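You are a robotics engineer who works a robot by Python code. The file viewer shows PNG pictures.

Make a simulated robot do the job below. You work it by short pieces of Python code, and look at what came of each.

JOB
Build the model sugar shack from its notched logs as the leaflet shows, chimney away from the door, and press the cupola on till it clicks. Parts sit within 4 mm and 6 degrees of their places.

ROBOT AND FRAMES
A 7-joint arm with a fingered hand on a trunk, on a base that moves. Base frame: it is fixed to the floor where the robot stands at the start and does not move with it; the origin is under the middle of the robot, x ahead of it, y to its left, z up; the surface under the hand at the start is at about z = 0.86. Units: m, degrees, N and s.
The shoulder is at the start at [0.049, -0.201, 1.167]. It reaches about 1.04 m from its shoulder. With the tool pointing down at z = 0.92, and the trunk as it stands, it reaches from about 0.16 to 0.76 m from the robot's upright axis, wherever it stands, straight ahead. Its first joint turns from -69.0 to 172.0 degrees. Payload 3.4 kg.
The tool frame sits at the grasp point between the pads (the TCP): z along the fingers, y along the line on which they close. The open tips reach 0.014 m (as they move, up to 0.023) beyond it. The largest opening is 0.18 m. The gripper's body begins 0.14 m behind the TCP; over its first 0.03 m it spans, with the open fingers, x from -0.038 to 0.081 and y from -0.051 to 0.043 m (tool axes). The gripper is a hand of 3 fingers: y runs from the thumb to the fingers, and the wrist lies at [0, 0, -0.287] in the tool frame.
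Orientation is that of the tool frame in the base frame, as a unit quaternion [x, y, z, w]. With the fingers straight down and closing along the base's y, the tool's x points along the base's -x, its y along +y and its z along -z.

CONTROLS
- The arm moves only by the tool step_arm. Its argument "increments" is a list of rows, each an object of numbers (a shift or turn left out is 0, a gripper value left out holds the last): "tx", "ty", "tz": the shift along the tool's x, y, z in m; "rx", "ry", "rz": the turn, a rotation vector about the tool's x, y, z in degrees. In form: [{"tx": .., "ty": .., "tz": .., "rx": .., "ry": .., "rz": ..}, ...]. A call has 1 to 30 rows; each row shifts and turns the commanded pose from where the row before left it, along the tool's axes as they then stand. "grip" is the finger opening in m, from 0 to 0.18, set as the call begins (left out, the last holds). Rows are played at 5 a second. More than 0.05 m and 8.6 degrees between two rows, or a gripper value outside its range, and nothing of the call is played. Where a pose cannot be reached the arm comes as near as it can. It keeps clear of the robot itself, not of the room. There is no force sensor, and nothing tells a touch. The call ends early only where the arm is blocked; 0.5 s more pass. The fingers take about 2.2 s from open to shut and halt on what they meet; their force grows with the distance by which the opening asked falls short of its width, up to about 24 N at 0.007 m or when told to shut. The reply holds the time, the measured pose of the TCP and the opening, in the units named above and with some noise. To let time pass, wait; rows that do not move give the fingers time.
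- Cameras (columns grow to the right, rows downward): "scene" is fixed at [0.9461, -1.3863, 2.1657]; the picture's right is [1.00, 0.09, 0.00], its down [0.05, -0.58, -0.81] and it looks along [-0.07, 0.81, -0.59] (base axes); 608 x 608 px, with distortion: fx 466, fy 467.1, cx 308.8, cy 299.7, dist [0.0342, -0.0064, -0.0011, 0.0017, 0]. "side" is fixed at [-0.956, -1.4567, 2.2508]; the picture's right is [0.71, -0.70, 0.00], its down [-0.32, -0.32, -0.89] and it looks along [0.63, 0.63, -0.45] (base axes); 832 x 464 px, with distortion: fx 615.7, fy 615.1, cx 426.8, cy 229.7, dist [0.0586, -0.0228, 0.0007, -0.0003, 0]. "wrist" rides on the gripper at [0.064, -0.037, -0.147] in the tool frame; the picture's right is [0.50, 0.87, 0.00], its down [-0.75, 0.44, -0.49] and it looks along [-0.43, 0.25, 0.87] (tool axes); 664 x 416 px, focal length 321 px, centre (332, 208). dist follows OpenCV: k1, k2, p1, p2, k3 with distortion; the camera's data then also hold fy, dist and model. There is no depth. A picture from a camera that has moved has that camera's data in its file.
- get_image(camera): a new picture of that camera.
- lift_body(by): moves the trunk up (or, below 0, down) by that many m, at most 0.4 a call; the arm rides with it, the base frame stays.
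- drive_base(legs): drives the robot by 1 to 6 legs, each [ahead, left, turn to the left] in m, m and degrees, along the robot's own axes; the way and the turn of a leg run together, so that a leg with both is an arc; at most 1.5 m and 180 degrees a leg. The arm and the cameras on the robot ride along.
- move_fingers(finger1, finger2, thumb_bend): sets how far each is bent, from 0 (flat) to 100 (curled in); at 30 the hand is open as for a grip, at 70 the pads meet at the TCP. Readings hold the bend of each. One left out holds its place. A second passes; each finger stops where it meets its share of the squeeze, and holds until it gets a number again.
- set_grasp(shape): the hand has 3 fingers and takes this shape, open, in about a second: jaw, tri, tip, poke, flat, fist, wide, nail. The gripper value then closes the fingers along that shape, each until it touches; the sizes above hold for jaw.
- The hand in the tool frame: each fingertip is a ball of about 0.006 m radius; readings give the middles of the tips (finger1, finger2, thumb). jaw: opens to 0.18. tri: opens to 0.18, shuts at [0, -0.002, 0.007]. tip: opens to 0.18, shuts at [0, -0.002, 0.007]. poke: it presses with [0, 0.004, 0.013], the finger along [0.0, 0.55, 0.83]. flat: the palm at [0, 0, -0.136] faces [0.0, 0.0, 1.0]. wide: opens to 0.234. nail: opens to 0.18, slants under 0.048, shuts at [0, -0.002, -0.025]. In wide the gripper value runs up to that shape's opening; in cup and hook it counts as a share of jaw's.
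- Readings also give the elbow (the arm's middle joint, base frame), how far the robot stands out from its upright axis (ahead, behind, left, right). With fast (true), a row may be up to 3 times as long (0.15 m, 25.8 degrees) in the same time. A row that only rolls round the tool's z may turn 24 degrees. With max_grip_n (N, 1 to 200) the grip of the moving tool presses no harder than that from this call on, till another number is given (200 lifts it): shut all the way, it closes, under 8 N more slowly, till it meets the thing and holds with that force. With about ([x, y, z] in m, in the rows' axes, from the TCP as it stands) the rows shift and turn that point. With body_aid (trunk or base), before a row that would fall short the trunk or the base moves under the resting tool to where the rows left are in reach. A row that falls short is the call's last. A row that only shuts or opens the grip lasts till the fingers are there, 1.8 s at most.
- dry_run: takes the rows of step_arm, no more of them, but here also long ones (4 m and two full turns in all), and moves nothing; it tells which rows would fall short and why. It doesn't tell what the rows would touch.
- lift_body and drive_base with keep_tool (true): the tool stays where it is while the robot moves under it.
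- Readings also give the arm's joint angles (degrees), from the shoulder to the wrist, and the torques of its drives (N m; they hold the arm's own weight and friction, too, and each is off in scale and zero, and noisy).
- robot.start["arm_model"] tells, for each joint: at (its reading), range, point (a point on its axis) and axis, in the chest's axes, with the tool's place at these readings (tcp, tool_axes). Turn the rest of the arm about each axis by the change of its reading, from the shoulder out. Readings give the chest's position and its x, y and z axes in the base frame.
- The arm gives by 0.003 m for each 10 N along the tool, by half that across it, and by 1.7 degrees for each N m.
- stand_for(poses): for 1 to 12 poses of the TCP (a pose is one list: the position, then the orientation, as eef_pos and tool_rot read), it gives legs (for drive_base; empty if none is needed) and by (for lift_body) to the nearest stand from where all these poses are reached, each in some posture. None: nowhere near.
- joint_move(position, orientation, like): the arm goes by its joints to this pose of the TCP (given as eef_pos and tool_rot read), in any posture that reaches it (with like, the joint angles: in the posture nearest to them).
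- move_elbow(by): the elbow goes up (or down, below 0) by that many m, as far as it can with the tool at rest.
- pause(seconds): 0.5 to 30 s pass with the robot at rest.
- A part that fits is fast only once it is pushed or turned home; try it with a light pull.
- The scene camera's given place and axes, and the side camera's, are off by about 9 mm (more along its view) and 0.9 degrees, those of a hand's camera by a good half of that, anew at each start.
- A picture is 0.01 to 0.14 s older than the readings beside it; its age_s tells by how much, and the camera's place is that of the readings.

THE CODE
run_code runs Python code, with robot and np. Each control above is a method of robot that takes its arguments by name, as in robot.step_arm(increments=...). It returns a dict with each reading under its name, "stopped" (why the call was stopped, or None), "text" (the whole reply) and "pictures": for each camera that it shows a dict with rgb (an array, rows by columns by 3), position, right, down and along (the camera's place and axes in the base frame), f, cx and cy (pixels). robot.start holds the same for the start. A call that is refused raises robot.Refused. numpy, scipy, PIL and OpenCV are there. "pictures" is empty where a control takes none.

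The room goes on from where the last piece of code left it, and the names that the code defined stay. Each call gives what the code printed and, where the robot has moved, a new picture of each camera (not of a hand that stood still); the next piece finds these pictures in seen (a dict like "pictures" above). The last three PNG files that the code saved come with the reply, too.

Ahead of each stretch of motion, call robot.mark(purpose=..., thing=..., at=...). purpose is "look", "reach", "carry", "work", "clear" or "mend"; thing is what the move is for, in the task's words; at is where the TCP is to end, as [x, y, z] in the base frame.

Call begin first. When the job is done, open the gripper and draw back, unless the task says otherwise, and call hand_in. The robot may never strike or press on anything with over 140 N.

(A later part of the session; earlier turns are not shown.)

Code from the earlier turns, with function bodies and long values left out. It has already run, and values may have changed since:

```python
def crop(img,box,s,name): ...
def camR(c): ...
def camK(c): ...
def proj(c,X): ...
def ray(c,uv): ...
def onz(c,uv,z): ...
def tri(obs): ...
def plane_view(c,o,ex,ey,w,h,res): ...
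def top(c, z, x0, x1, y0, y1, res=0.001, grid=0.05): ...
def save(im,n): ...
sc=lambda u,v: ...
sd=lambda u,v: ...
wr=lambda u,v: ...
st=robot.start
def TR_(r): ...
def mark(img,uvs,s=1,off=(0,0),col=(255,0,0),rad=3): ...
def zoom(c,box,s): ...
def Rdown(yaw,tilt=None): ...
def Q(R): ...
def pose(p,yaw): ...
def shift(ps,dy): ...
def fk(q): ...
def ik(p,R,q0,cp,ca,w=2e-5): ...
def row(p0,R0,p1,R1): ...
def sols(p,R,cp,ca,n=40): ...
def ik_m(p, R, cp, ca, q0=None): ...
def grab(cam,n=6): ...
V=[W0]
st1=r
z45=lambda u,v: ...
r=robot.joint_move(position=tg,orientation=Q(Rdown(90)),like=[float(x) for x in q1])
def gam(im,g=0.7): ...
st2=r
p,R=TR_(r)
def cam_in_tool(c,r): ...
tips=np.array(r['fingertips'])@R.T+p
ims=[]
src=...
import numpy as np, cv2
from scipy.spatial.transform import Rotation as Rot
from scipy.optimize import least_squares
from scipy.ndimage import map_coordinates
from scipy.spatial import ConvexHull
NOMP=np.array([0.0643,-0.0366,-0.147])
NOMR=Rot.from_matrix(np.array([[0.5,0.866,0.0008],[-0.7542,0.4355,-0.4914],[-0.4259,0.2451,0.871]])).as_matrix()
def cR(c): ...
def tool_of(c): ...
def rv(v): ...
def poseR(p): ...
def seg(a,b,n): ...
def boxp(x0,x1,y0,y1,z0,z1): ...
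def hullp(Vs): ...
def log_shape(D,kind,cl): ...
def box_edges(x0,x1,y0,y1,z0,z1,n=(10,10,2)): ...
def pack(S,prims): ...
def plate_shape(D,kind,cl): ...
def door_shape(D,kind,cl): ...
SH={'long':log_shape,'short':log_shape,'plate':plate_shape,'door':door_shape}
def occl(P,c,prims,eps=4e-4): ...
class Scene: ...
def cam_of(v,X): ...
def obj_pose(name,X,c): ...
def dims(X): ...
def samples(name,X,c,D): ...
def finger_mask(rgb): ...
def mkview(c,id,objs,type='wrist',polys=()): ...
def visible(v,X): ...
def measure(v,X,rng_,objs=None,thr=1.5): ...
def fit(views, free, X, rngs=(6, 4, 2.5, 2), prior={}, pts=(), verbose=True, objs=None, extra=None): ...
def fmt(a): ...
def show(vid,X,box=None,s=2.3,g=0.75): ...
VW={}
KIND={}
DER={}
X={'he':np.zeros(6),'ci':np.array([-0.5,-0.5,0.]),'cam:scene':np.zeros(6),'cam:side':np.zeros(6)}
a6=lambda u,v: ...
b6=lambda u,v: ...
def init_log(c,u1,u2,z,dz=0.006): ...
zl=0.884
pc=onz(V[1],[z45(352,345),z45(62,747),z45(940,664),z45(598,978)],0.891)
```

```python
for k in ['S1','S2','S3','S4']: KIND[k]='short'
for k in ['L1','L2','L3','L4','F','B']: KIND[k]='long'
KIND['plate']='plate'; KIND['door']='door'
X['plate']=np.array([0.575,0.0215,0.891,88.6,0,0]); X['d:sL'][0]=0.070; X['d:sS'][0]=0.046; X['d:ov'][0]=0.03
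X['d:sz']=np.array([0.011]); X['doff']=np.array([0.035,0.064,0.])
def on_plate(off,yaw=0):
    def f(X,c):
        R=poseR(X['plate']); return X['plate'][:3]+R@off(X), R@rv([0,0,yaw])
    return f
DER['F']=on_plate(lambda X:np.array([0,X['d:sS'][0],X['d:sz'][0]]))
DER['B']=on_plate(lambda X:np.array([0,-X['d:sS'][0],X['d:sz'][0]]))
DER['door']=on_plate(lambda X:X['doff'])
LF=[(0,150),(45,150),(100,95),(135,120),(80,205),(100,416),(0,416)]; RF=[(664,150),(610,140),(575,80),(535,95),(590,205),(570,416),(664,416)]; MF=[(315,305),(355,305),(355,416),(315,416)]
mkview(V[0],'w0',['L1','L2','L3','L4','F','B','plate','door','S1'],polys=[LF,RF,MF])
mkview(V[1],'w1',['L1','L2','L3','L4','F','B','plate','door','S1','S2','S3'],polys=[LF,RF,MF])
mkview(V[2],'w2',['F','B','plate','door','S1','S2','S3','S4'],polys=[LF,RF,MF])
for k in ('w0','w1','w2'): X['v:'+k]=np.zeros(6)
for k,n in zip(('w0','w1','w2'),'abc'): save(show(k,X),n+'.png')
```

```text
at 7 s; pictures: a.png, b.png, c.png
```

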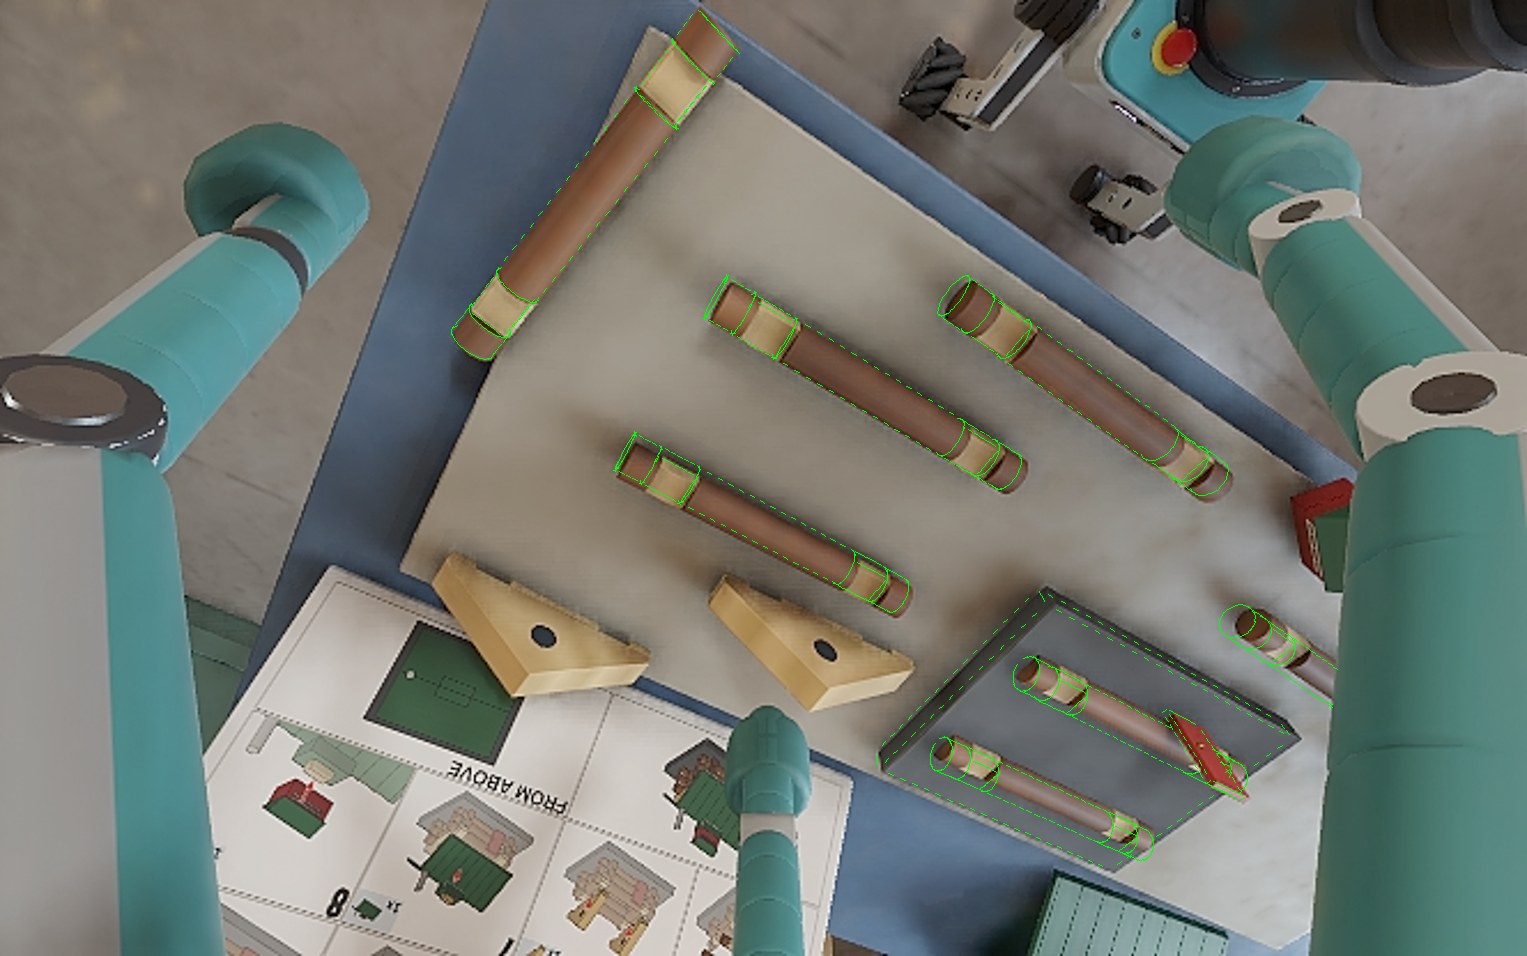

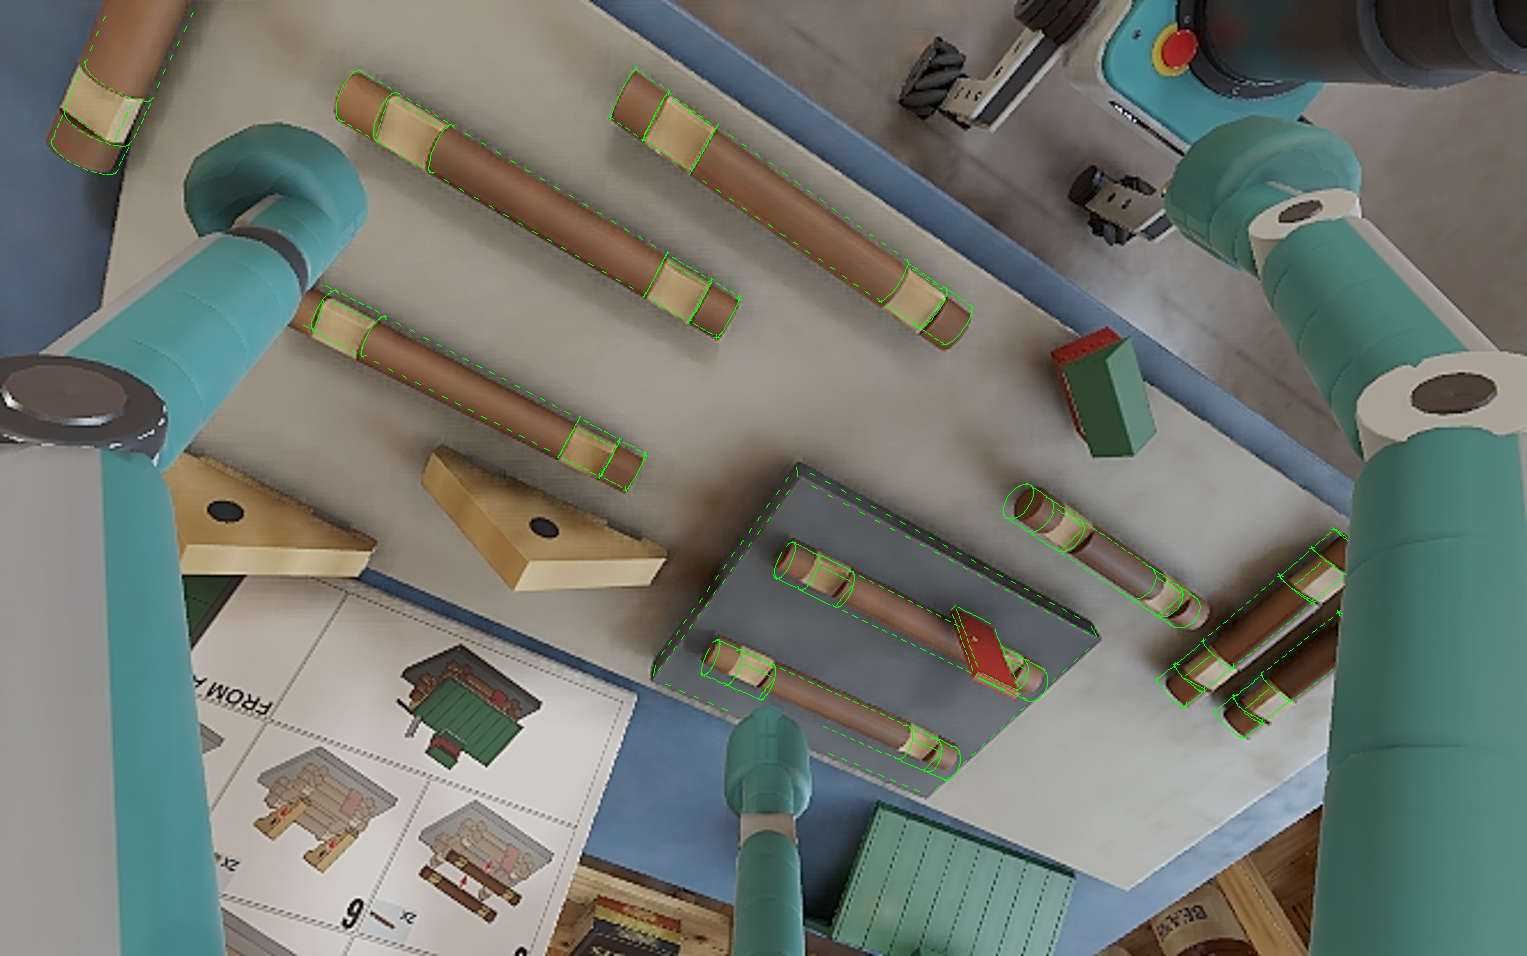

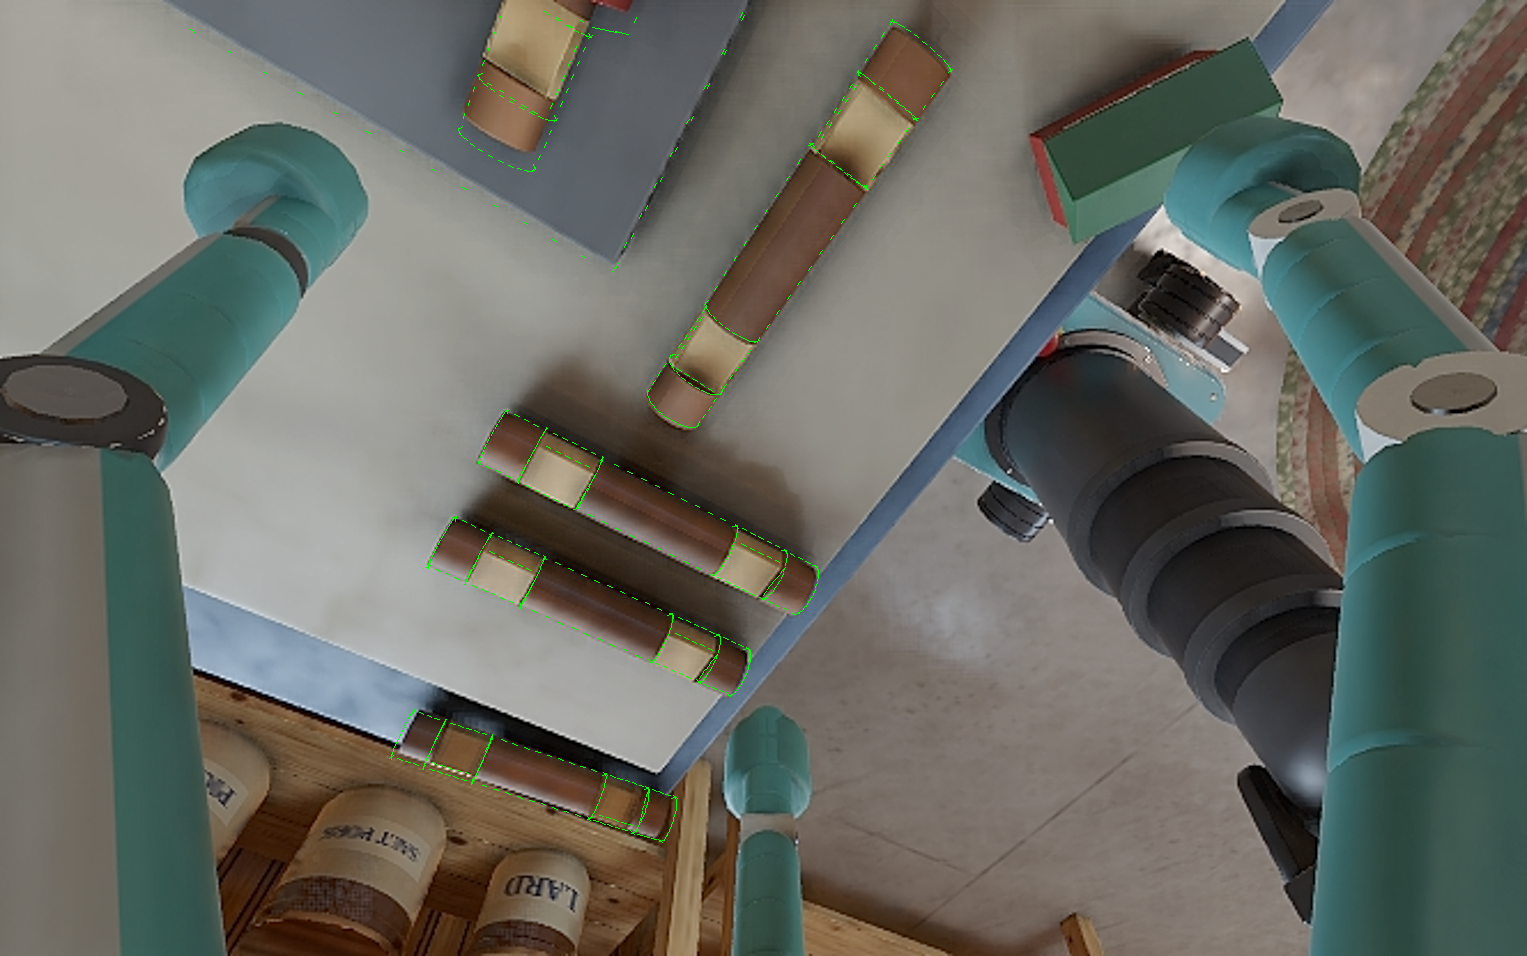

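```python
import time
X['d:sz'][0]=0.003
onmat=['S1','S2','S3','L1','L2','L3']
def ex0(X): return np.array([(X[k][2]-X['S1'][2])/2e-4 for k in onmat[1:]])
LS=[0.01,0.01,0.02,3,0,15]
free={'he':[0.004,0.004,0.004,0.5,0.5,0.5],'v:w0':[0.003,0.008,0.001,0.1,0.1,0.3],'v:w1':[0.0004]*3+[0.05]*3,'v:w2':[0.0004]*3+[0.05]*3,
 'plate':[0.01,0.01,0.02,2,0,0],'doff':[0.01,0.01,0]}
for k in onmat: free[k]=LS
free['S4']=[0.02,0.02,0.02,3,1,40]; free['L4']=[0.02,0.02,0.02,3,2,40]
for k in 'R nw w h sL sS ov pl pw pt dl dh sz dw'.split(): free['d:'+k]=0.005 if k not in ('R','w','h','nw','dw') else 0.001
pri={'he':np.zeros(6),'v:w0':np.zeros(6),'v:w1':np.zeros(6),'v:w2':np.zeros(6)}
t=time.time()
pts=[('w1',lambda X,c:X['plate'][:3]+poseR(X['plate'])@[X['d:pl'][0],X['d:pw'][0],0],z45(940,664),0.5),('w2',lambda X,c:X['plate'][:3]+poseR(X['plate'])@[X['d:pl'][0],X['d:pw'][0],0],a6(462,688),0.5)]
X1=fit(['w0','w1','w2'],free,X,rngs=(7,5,3,2,2),prior=pri,extra=ex0,pts=pts); print(time.time()-t)
for k,n in zip(('w0','w1','w2'),'abc'): save(show(k,X1),n+'.png')
```

```text
w0 L1:163/0.13 L2:124/0.11 L3:131/0.11 L4:146/0.16 F:90/0.26 B:103/0.23 plate:110/0.12 door:52/0.25 S1:58/0.17
w1 L1:145/0.16 L2:150/0.13 L3:128/0.15 L4:47/0.19 F:78/0.21 B:88/0.19 plate:107/0.10 door:48/0.10 S1:97/0.18 S2:105/0.15 S3:55/0.16
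w2 F:26/0.34 plate:22/0.34 door:2/0.39 S1:137/0.19 S2:137/0.21 S3:144/0.17 S4:146/0.19
he [-0.0017 0.0011 0.0005 0.20 -0.06 0.13] +- [0.0014 0.0013 0.0035 0.06 0.09 0.32]
v:w0 [0.0000 -0.0034 -0.0008 0.12 -0.01 -0.10] +- [0.0012 0.0010 0.0005 0.06 0.07 0.05]
v:w1 [0.0000 -0.0000 0.0001 -0.04 0.02 0.01] +- [0.0004 0.0004 0.0004 0.04 0.05 0.04]
v:w2 [-0.0000 0.0000 0.0001 0.02 0.01 -0.01] +- [0.0004 0.0004 0.0004 0.05 0.05 0.04]
plate [0.5757 0.0190 0.8945 88.21 0.00 0.00] +- [0.0017 0.0019 0.0037 0.33 0.00 0.00]
doff [0.0308 0.0649 0.0000] +- [0.0004 0.0004 0.0000]
S1 [0.4351 0.1096 0.8867 84.94 0.00 5.39] +- [0.0012 0.0013 0.0036 0.33 0.00 1.28]
S2 [0.4249 0.2347 0.8867 -1.69 0.00 -8.86] +- [0.0016 0.0016 0.0036 0.35 0.00 0.95]
S3 [0.4267 0.2948 0.8867 -1.54 0.00 -8.56] +- [0.0019 0.0019 0.0036 0.36 0.00 0.93]
L1 [0.3573 -0.1690 0.8867 85.91 0.00 -4.93] +- [0.0012 0.0011 0.0036 0.33 0.00 1.29]
L2 [0.4161 -0.2772 0.8867 88.22 0.00 -14.62] +- [0.0018 0.0017 0.0036 0.33 0.00 1.33]
L3 [0.5267 -0.2806 0.8867 88.24 0.00 -29.36] +- [0.0021 0.0021 0.0036 0.33 0.00 1.35]
S4 [0.4048 0.4321 0.8741 0.93 -0.06 52.09] +- [0.0026 0.0027 0.0038 0.85 0.61 1.74]
L4 [0.4024 -0.4584 0.8868 -13.37 -0.06 -0.78] +- [0.0027 0.0024 0.0037 0.33 0.41 1.83]
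d:R [0.0118] +- [0.0001]
d:nw [0.0122] +- [0.0001]
d:w [0.0116] +- [0.0001]
d:h [0.0051] +- [0.0001]
d:sL [0.0702] +- [0.0003]
d:sS [0.0452] +- [0.0002]
d:ov [0.0300] +- [0.0002]
d:pl [0.1194] +- [0.0006]
d:pw [0.0948] +- [0.0005]
d:pt [0.0194] +- [0.0004]
d:dl [0.0193] +- [0.0003]
d:dh [0.0575] +- [0.0007]
d:sz [0.0005] +- [0.0002]
d:dw [0.0000] +- [0.0001]
272.58478450775146
at 7 s; pictures: a.png, b.png, c.png
```

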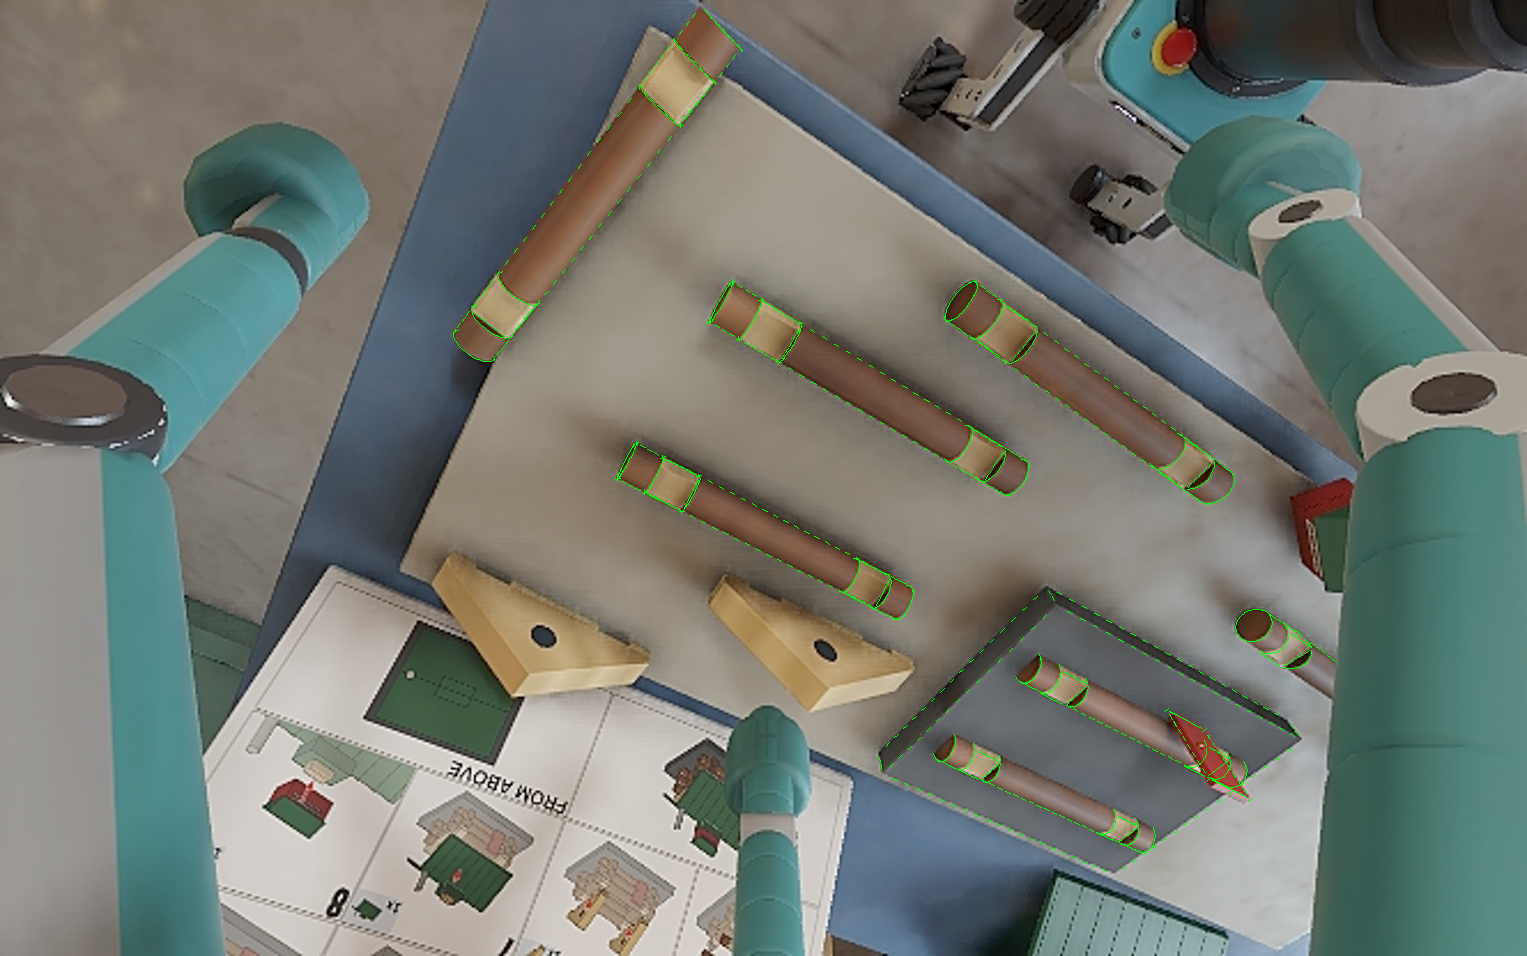

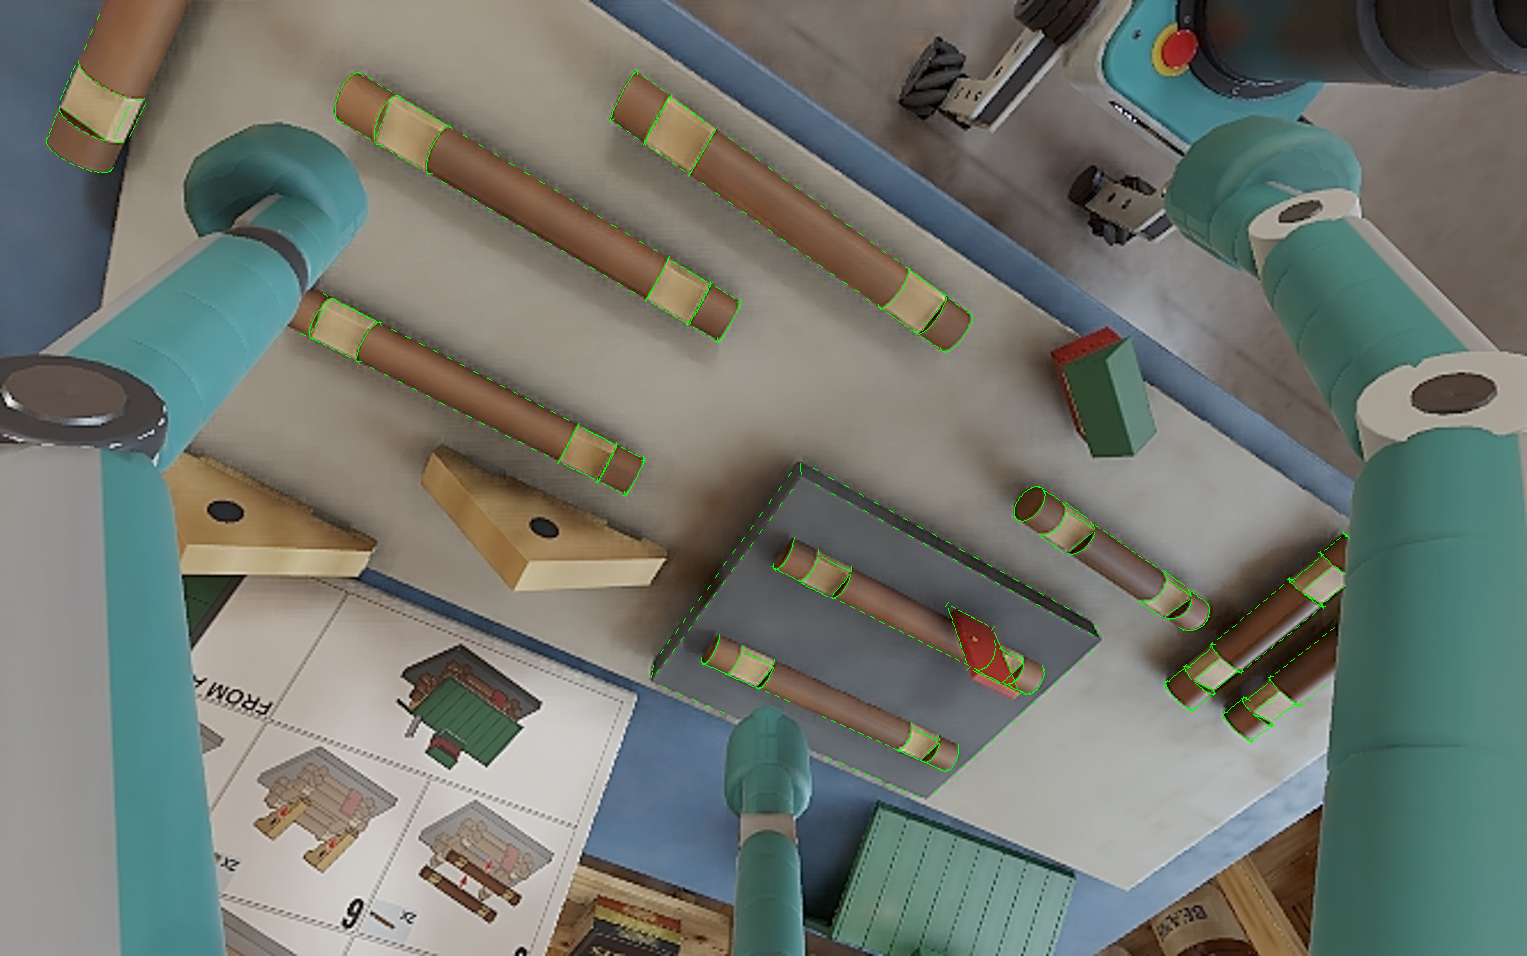

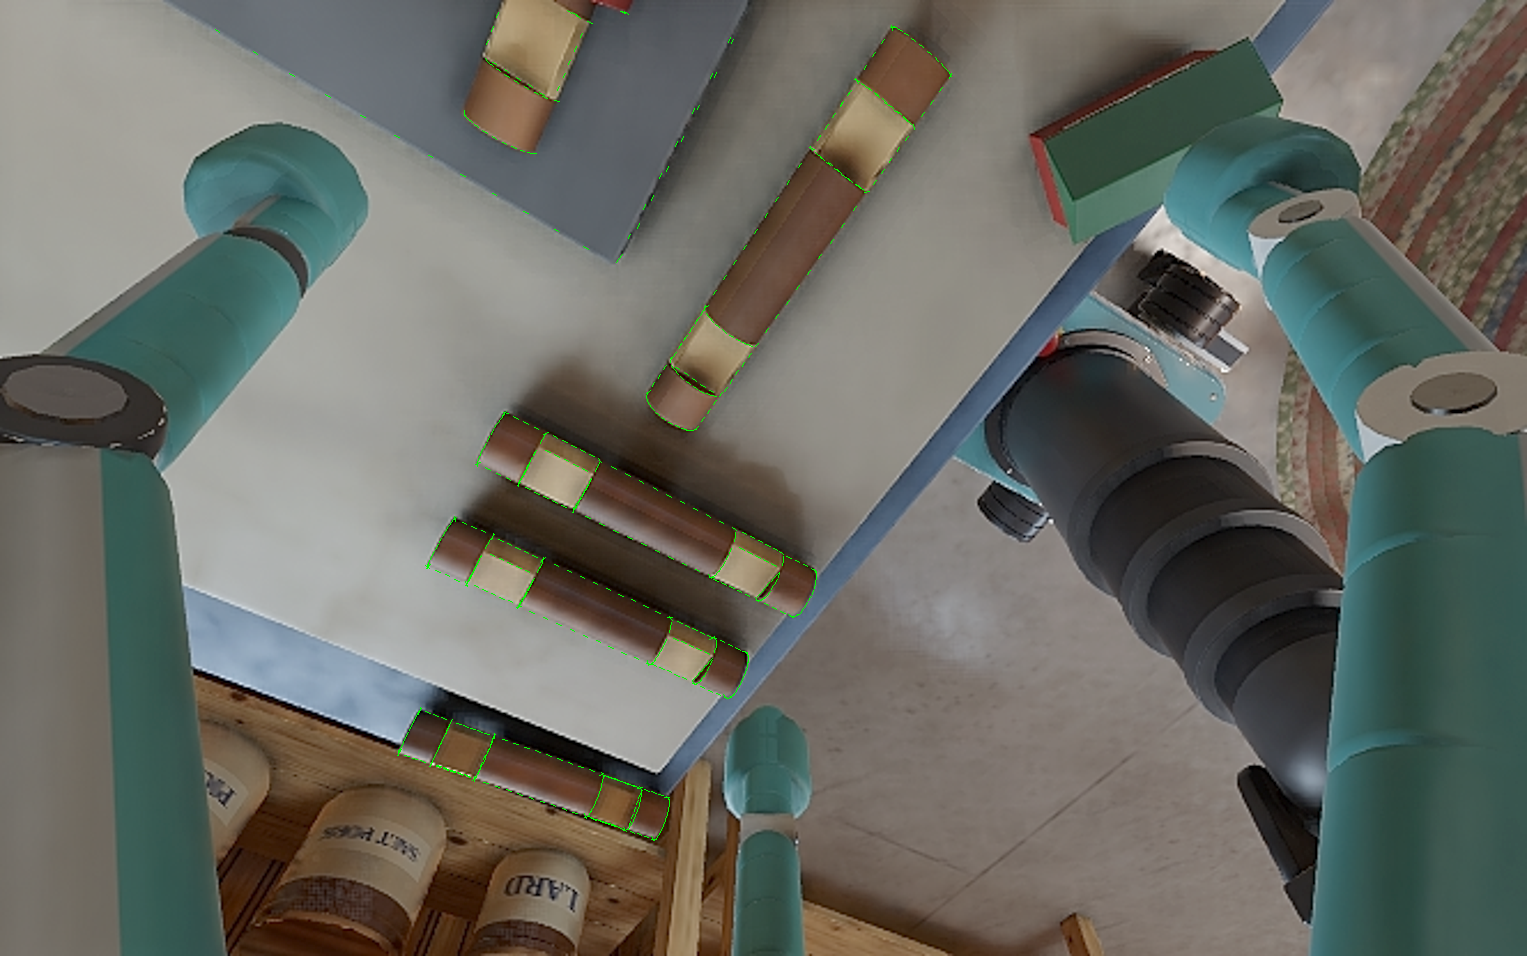

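```python
def log_shape(D,kind,cl):
    R,nw,h=D['R'],D['nw'],D['h']; w=np.sqrt(R*R-h*h); s=D['sL'] if kind=='long' else D['sS']; e=s+D['ov']
    a,b=s-nw,s+nw
    S=[]
    d=np.hypot(cl[1],cl[2]); ph=np.arctan2(cl[2],cl[1]); al=np.arccos(min(1,R/d))
    for th in (ph+al,ph-al):
        y,z=R*np.cos(th),R*np.sin(th)
        S+= [seg([-a,y,z],[a,y,z],14 if kind=='long' else 9),seg([b,y,z],[e,y,z],3),seg([-b,y,z],[-e,y,z],3)]
    th=np.arange(24)*np.pi/12+np.pi/24
    for x in (-e,-b,-a,a,b,e):
        S.append((np.c_[np.full(24,x),R*np.cos(th),R*np.sin(th)],np.c_[np.zeros(24),-np.sin(th),np.cos(th)]))
    for sg in (-1,1):
        for y in (-w,w):
            for z in (-h,h): S.append(seg([sg*a,y,z],[sg*b,y,z],6))
        for x in (a,b):
            for z in (-h,h): S.append(seg([sg*x,-w,z],[sg*x,w,z],5))
    prims=[('cyl',-a,a,R),('cyl',b,e,R),('cyl',-e,-b,R),boxp(-e,e,-w,w,-h,h),boxp(-e,e,-R*.97,R*.97,-h*.4,h*.4)]
    return pack(S,prims)
SH['long']=SH['short']=log_shape
def fit(views,free,X,rngs=(6,4,2.5,2),prior={},pts=(),verbose=True,objs=None,extra=None,its=3):
    keys=[(k,i,s) for k,sg in free.items() for i,s in enumerate(np.broadcast_to(sg,X[k].shape)) if s>0]
    mu=np.array([prior.get(k,X[k])[i] for k,i,s in keys],float); sig=np.array([s for k,i,s in keys])
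    X={k:np.array(v,float) for k,v in X.items()}
    n=len(keys); z=np.array([(X[k][i]-m)/s for (k,i,s),m in zip(keys,mu)])
    def setx(z):
        for (k,i,s),m,zz in zip(keys,mu,z): X[k][i]=m+s*zz
    class T_(dict):
        def __getitem__(s,k): s.used.add(k); return dict.__getitem__(s,k)
        def get(s,k,d=None): s.used.add(k); return dict.get(s,k,d)
    def deps(fn):
        t=T_(X); t.used=set(); fn(t); return t.used
    hstep=1e-3
    def pert(j,fn):
        k,i,s=keys[j]; o=X[k][i]; X[k][i]=o+hstep*s; y=fn(); X[k][i]=o; return y
    for rg in rngs:
        MM=[(VW[v],measure(VW[v],X,rg,objs) if rg>0 else []) for v in views]; cs=max(0.35,rg/5)
        for it in range(its):
            Hs=np.eye(n); g=z.copy(); D=dims(X); stat=[]
            for v,M in MM:
                c=cam_of(v,X); cd=deps(lambda t:cam_of(v,t)); cp_={j:pert(j,lambda:cam_of(v,X)) for j in range(n) if keys[j][0] in cd}
                for nm,ii,m,nn,w in M:
                    if len(ii)==0: continue
                    p,R=obj_pose(nm,X,c); cl=R.T@(c['position']-p); kd=KIND[nm]
                    Dt=T_(D); Dt.used=set(); Pl=SH[kd](Dt,kd,cl)[0][ii]; dd={'d:'+u for u in Dt.used}
                    od=deps(lambda t:obj_pose(nm,t,c))
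                    def ev(c_,Pl_):
                        p,R=obj_pose(nm,X,c_); return ((proj(c_,Pl_@R.T+p)-m)*nn).sum(1)
                    e=ev(c,Pl); js=[j for j in range(n) if keys[j][0] in cd|od|dd]
                    stat.append((v['id'],nm,len(ii),np.median(np.abs(e))))
                    if not js: continue
                    J=np.stack([(pert(j,lambda:ev(cp_.get(j,c),SH[kd](dims(X),kd,cl)[0][ii] if keys[j][0] in dd else Pl))-e)/hstep for j in js],1)
                    wt=(w*0.6*(1 if v['type']=='wrist' else 0.6))**2/(cs**2+e**2)
                    Hs[np.ix_(js,js)]+=J.T@(J*wt[:,None]); g[js]+=J.T@(wt*e)
            def oth():
                res=[np.zeros(0)]
                for vid,fn,uv,sg in pts:
                    c=cam_of(VW[vid],X); res.append((proj(c,fn(X,c))[0]-uv)/sg)
                if extra: res.append(extra(X))
                return np.concatenate(res)
            e=oth()
            if len(e):
                J=np.stack([(pert(j,oth)-e)/hstep for j in range(n)],1); Hs+=J.T@J; g+=J.T@e
            z=z-np.linalg.solve(Hs,g); setx(z)
    sd=np.sqrt(np.diag(np.linalg.inv(Hs)))*sig
    if verbose:
        for v in views:
            t=['%s:%d/%.2f'%s[1:] for s in stat if s[0]==v]
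            if t: print(v,' '.join(t))
        if pts: print('pts',np.round(oth()[:2*len(pts)]*np.repeat([q[3] for q in pts],2),1).tolist())
        for k in free:
            sdv=np.zeros(X[k].shape)
            for (kk,i,_),q in zip(keys,sd):
                if kk==k: sdv[i]=q
            print(k,fmt(X[k]),'+-',fmt(sdv))
    return X
X={k:v.copy() for k,v in X1.items()}
for k in onmat+['L4']: X[k][5]=0
X['d:h'][0]=0.0072; X['d:dw'][0]=0.002; X['doff'][:2]=[0.033,0.0635]; X['d:dl'][0]=0.016; X['d:dh'][0]=0.06
free.pop('d:w',None); free['d:dw']=0.0005
t=time.time()
X1=fit(['w0','w1','w2'],free,X,rngs=(3,2.5,2,2),prior=pri,extra=ex0,pts=pts); print(time.time()-t)
save(show('w2',X1,(160,0,430,380),4),'a.png'); save(show('w1',X1,(120,20,480,350),4),'b.png')
```

```text
w0 L1:140/0.14 L2:134/0.13 L3:137/0.13 L4:145/0.17 F:87/0.15 B:107/0.16 plate:110/0.11 door:44/0.10 S1:79/0.14
w1 L1:145/0.16 L2:163/0.14 L3:143/0.15 L4:75/0.14 F:78/0.14 B:91/0.11 plate:107/0.10 door:39/0.16 S1:136/0.15 S2:116/0.11 S3:63/0.13
w2 F:34/0.19 plate:22/0.45 door:1/0.36 S1:154/0.23 S2:153/0.13 S3:153/0.16 S4:139/0.20
pts [0.4, 0.9, 0.1, 0.3]
he [-0.0013 0.0015 0.0003 0.23 -0.13 0.13] +- [0.0014 0.0013 0.0035 0.06 0.08 0.32]
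v:w0 [0.0002 -0.0031 -0.0007 0.12 0.02 -0.11] +- [0.0012 0.0010 0.0004 0.05 0.07 0.05]
v:w1 [0.0000 0.0000 0.0001 -0.05 0.01 0.02] +- [0.0004 0.0004 0.0004 0.04 0.05 0.04]
v:w2 [-0.0000 -0.0000 -0.0000 0.02 0.01 -0.02] +- [0.0004 0.0004 0.0004 0.05 0.05 0.04]
plate [0.5757 0.0189 0.8953 88.22 0.00 0.00] +- [0.0016 0.0019 0.0036 0.33 0.00 0.00]
doff [0.0347 0.0623 0.0000] +- [0.0005 0.0004 0.0000]
S1 [0.4350 0.1094 0.8875 84.99 0.00 -6.97] +- [0.0012 0.0012 0.0036 0.33 0.00 1.24]
S2 [0.4248 0.2342 0.8875 -1.67 0.00 -3.39] +- [0.0016 0.0016 0.0036 0.34 0.00 0.90]
S3 [0.4266 0.2943 0.8875 -1.50 0.00 -3.42] +- [0.0019 0.0018 0.0036 0.35 0.00 0.99]
L1 [0.3574 -0.1689 0.8875 85.92 0.00 -4.91] +- [0.0012 0.0011 0.0036 0.33 0.00 2.75]
L2 [0.4162 -0.2769 0.8875 88.25 0.00 4.06] +- [0.0018 0.0016 0.0036 0.33 0.00 1.78]
L3 [0.5267 -0.2803 0.8875 88.29 0.00 6.97] +- [0.0021 0.0021 0.0036 0.33 0.00 2.04]
S4 [0.4049 0.4301 0.8761 0.50 -0.57 53.93] +- [0.0026 0.0025 0.0037 0.75 0.50 3.26]
L4 [0.4025 -0.4579 0.8879 -13.32 -0.02 6.48] +- [0.0027 0.0023 0.0037 0.33 0.35 1.35]
d:R [0.0118] +- [0.0001]
d:nw [0.0122] +- [0.0001]
d:h [0.0055] +- [0.0001]
d:sL [0.0701] +- [0.0003]
d:sS [0.0451] +- [0.0002]
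d:ov [0.0300] +- [0.0002]
d:pl [0.1192] +- [0.0006]
d:pw [0.0949] +- [0.0005]
d:pt [0.0193] +- [0.0004]
d:dl [0.0154] +- [0.0003]
d:dh [0.0577] +- [0.0006]
d:sz [0.0007] +- [0.0002]
d:dw [0.0027] +- [0.0002]
8.470032930374146
at 7 s; pictures: a.png, b.png
```

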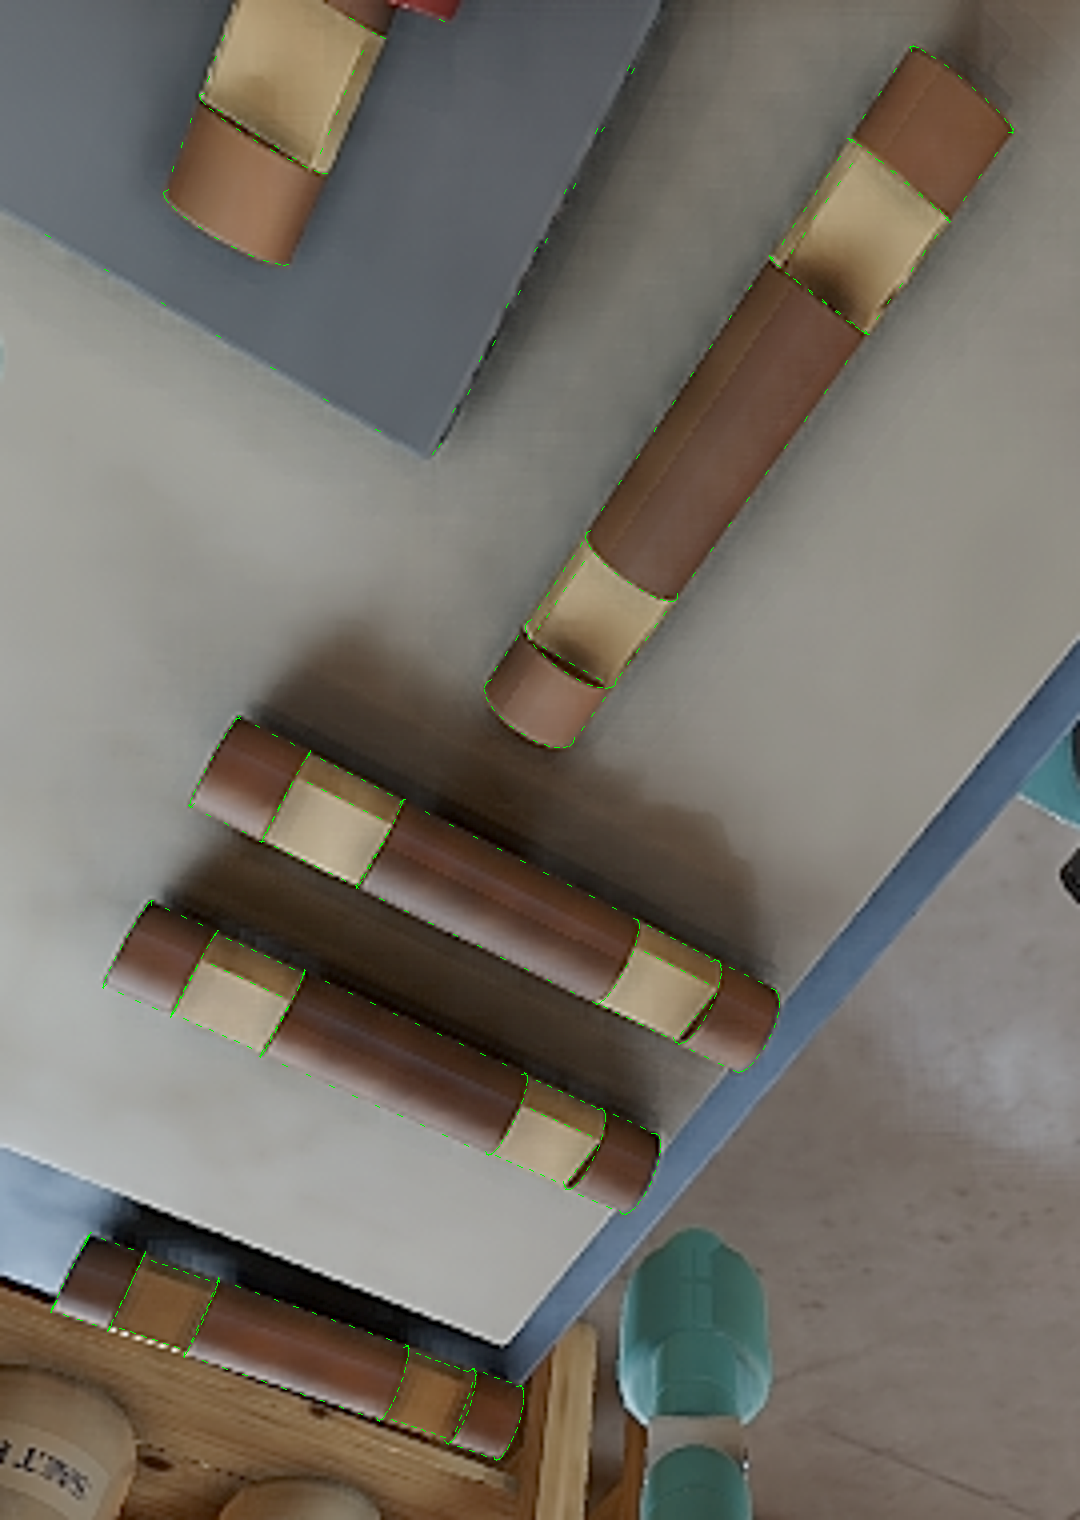

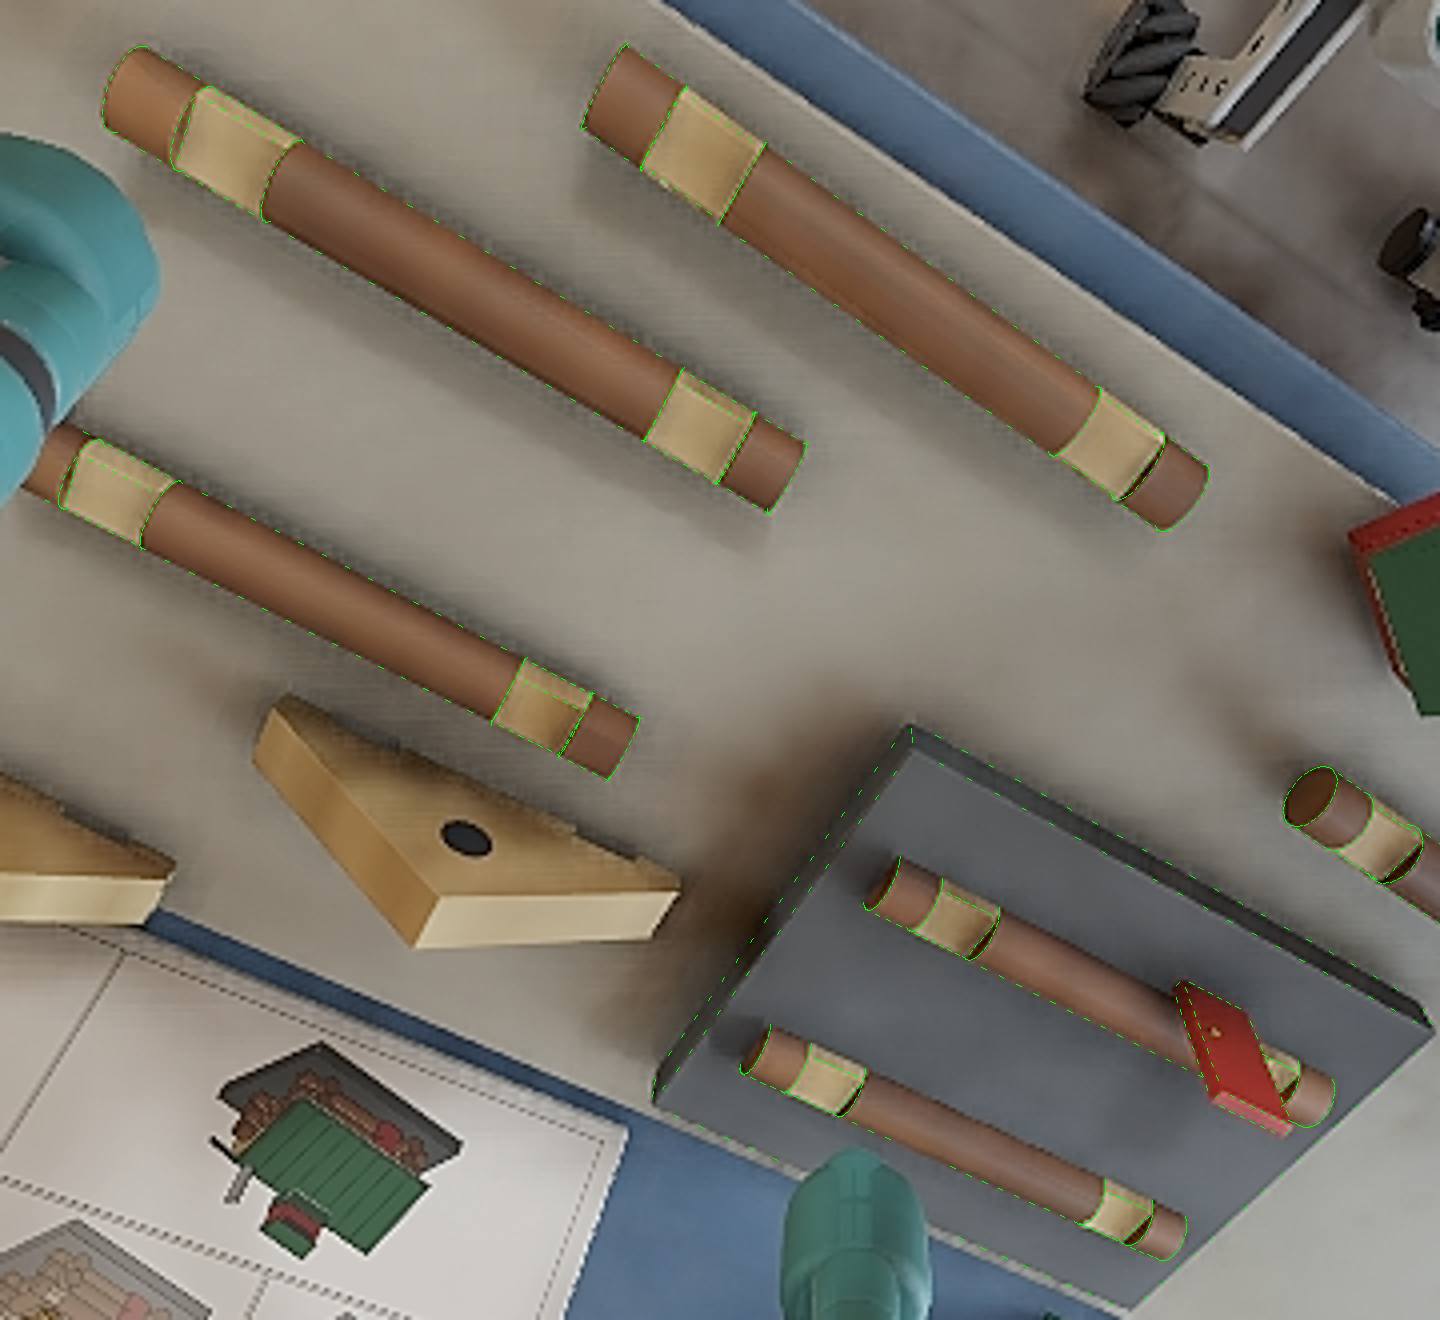

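```python
X={k:v.copy() for k,v in X1.items()}
from scipy.spatial.transform import Slerp
def cur():
    return tool_of(robot.get_image(camera='wrist')['pictures']['wrist'])
def yaw_of(R): return np.degrees(np.arctan2(-R[1,0],-R[0,0]))
def tilt_of(R): return np.round(Rot.from_matrix(R@Rdown(yaw_of(R)).T).as_rotvec(degrees=True)[:2],2)
def chaikin(P_,k=5):
    P_=np.array(P_,float)
    for _ in range(k):
        if len(P_)<3: break
        a=0.75*P_[:-1]+0.25*P_[1:]; b=0.25*P_[:-1]+0.75*P_[1:]
        m=np.stack([a,b],1).reshape(-1,3); P_=np.vstack([P_[:1],m[1:-1],P_[-1:]])
    return P_
def plan(p0,R0,wps,R1,turn=None,rw=(0.,1.),vmax=0.045,v0=0.008,v1=0.005,acc=0.008,wmax=8.0):
    # turn: yaw change in degrees (picks the way round); rw: share of the path over which the hand turns
    C=chaikin([p0]+list(wps)); s=np.r_[0,np.cumsum(np.linalg.norm(np.diff(C,axis=0),axis=1)+1e-9)]; Lg=s[-1]
    u=np.linspace(0,1,801); Pp=np.stack([np.interp(u*Lg,s,C[:,k]) for k in range(3)],1)
    w=np.clip((u-rw[0])/(rw[1]-rw[0]),0,1); w=0.5*w+0.5*w*w*(3-2*w)
    dy=(yaw_of(R1)-yaw_of(R0)+180)%360-180
    if turn is not None: dy+=360*round((turn-dy)/360)
    res=Rot.from_matrix((rv([0,0,dy])@R0).T@R1).as_rotvec()
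    def Rat(w_): return rv([0,0,dy*w_])@R0@Rot.from_rotvec(res*w_).as_matrix()
    ang=np.hypot(dy,np.degrees(np.linalg.norm(res)))
    um=(u[1:]+u[:-1])/2
    v=np.minimum(vmax,np.minimum(np.sqrt(v0**2+2*acc*um*Lg),np.sqrt(v1**2+2*acc*(1-um)*Lg)))
    dt=(( np.diff(u)*Lg/v)**4+(np.diff(w)*ang/wmax)**4)**0.25; T=np.r_[0,np.cumsum(dt)]; n=max(1,int(np.ceil(T[-1])))
    tt=np.linspace(0,T[-1],n+1); uu=np.interp(tt,T,u)
    ps=[np.array([np.interp(x,u,Pp[:,k]) for k in range(3)]) for x in uu]; Rs=[Rat(np.interp(x,u,w)) for x in uu]
    return [row(ps[i],Rs[i],ps[i+1],Rs[i+1]) for i in range(n)],ps,Rs
LOG=[]
def report(r):
    p,R=cur(); LOG.append((r,p,R))
    print('t',r['time'],'stopped',r['stopped'],'cam-tcp',np.round(p,4),'yaw %.2f'%yaw_of(R),'tilt',tilt_of(R),'eef',r['eef_pos'],'grip',r['grip_width'])
    print('  tips',r['fingertips'],'bend',r['bend'],'q',r['joint angles'],'tau',r['joint torques'])
    if r['stopped']: print(r['text'])
def go(wps,R1,grip=None,force=None,dry=False,start=None,**kw):
    p0,R0=start or cur(); rows,ps,Rs=plan(p0,R0,[np.array(w,float) for w in wps],R1,**kw)
    d=robot.dry_run(increments=rows[:30]); bad='fall short' in d['text'].split('\n')[0] and 'no row' not in d['text'].split('\n')[0].lower()
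    if dry or bad:
        print(len(rows),'rows; DRY:',d['text']); return None
    for i in range(0,len(rows),30):
        a={}
        if grip is not None and i==0: a['grip']=grip
        if force is not None and i==0: a['max_grip_n']=force
        r=robot.step_arm(increments=rows[i:i+30],**a)
        if r['stopped']: break
    print(len(rows),'rows'); report(r); return r
p,R=cur(); print(p,yaw_of(R),tilt_of(R))
def grasp_pose(name,yaw,along=0.,ztip=0.012,dz=-0.002,yoff=-0.006):
    o=X[name]; y=o[3]+180*round((yaw-o[3])/180); R=Rdown(y)
    return o[:3]+[0,0,dz+ztip]-R[:,1]*yoff-R[:,0]*along,R
gp,gR=grasp_pose('S1',90); print(gp)
go([gp+[0,0,0.04]],gR,grip=0.055,dry=True)
```

```text
[0.43374609 0.12403089 1.0095066 ] 89.97092541000043 [ 0. -0.]
[0.42902863 0.10988535 0.89749265]
5 rows; DRY: every row is in reach
fingertips at the last pose, as now bent (base frame): [[0.375, 0.032, 0.931], [0.39, 0.198, 0.931], [0.526, 0.102, 0.931]]
at 7 s; pictures: scene, wrist, side
```

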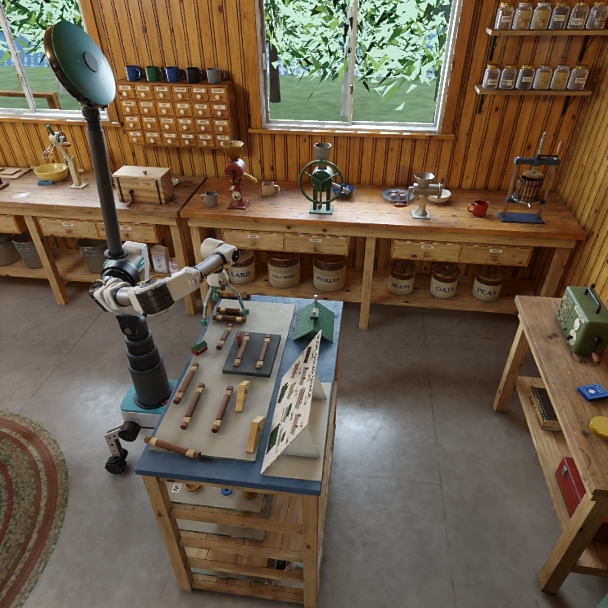

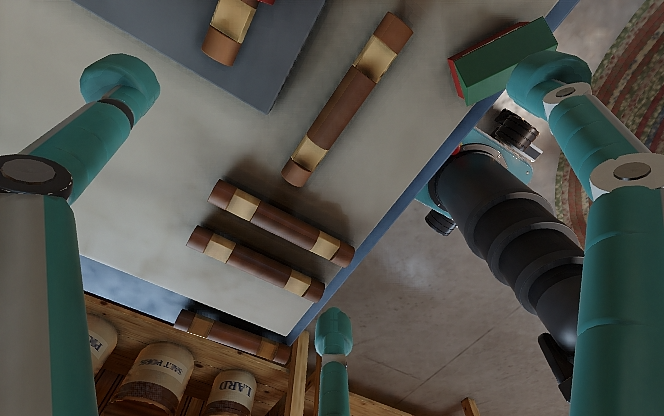

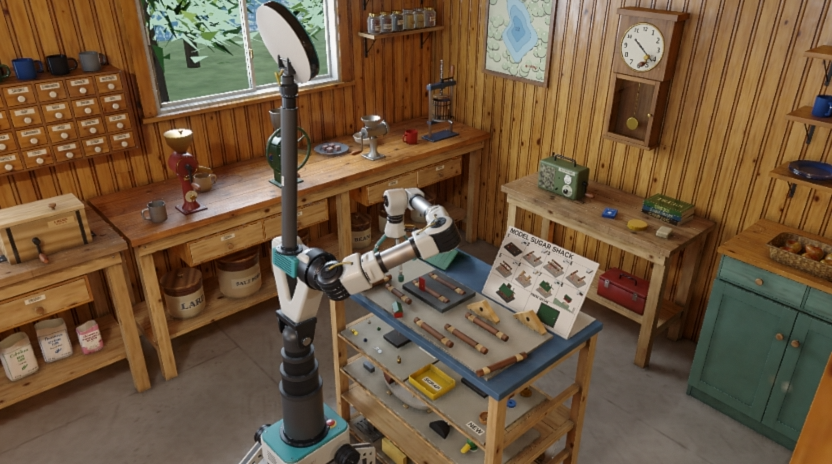

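```python
robot.mark(purpose='reach',thing='short log',at=gp.tolist())
r=go([gp+[0,0,0.04]],gR,grip=0.055,vmax=0.011)
W=grab('wrist',6); V.append(W)
mkview(W,'w3',['F','B','plate','door','S1','S2','S3','S4']); X['v:w3']=np.zeros(6)
im=show('w3',X); c=cam_of(VW['w3'],X); p,R=c['tool']
for t in np.array(r['fingertips'])@R.T+p: mark(im,proj(c,t),2.3,rad=int(0.006/((t-c['position'])@c['along'])*321*2.3))
save(im,'a.png')
```

```text
7 rows
t 9.3 stopped None cam-tcp [0.4292 0.1109 0.9377] yaw 85.33 tilt [0.28 0.27] eef [0.4303, 0.1099, 0.9381] grip 0.0583
  tips [[0.0306, 0.0174, 0.0077], [-0.0316, 0.0179, 0.0079], [0.0003, -0.0356, 0.0084]] bend [57.0, 57.0, 57.0] q [119.4, 39.3, -110.0, 114.4, -74.7, 78.8, 75.0] tau [18.65, -1.66, 9.11, -1.79, 1.01, -0.1, 0.07]
at 9 s; pictures: scene, wrist, side, a.png
```

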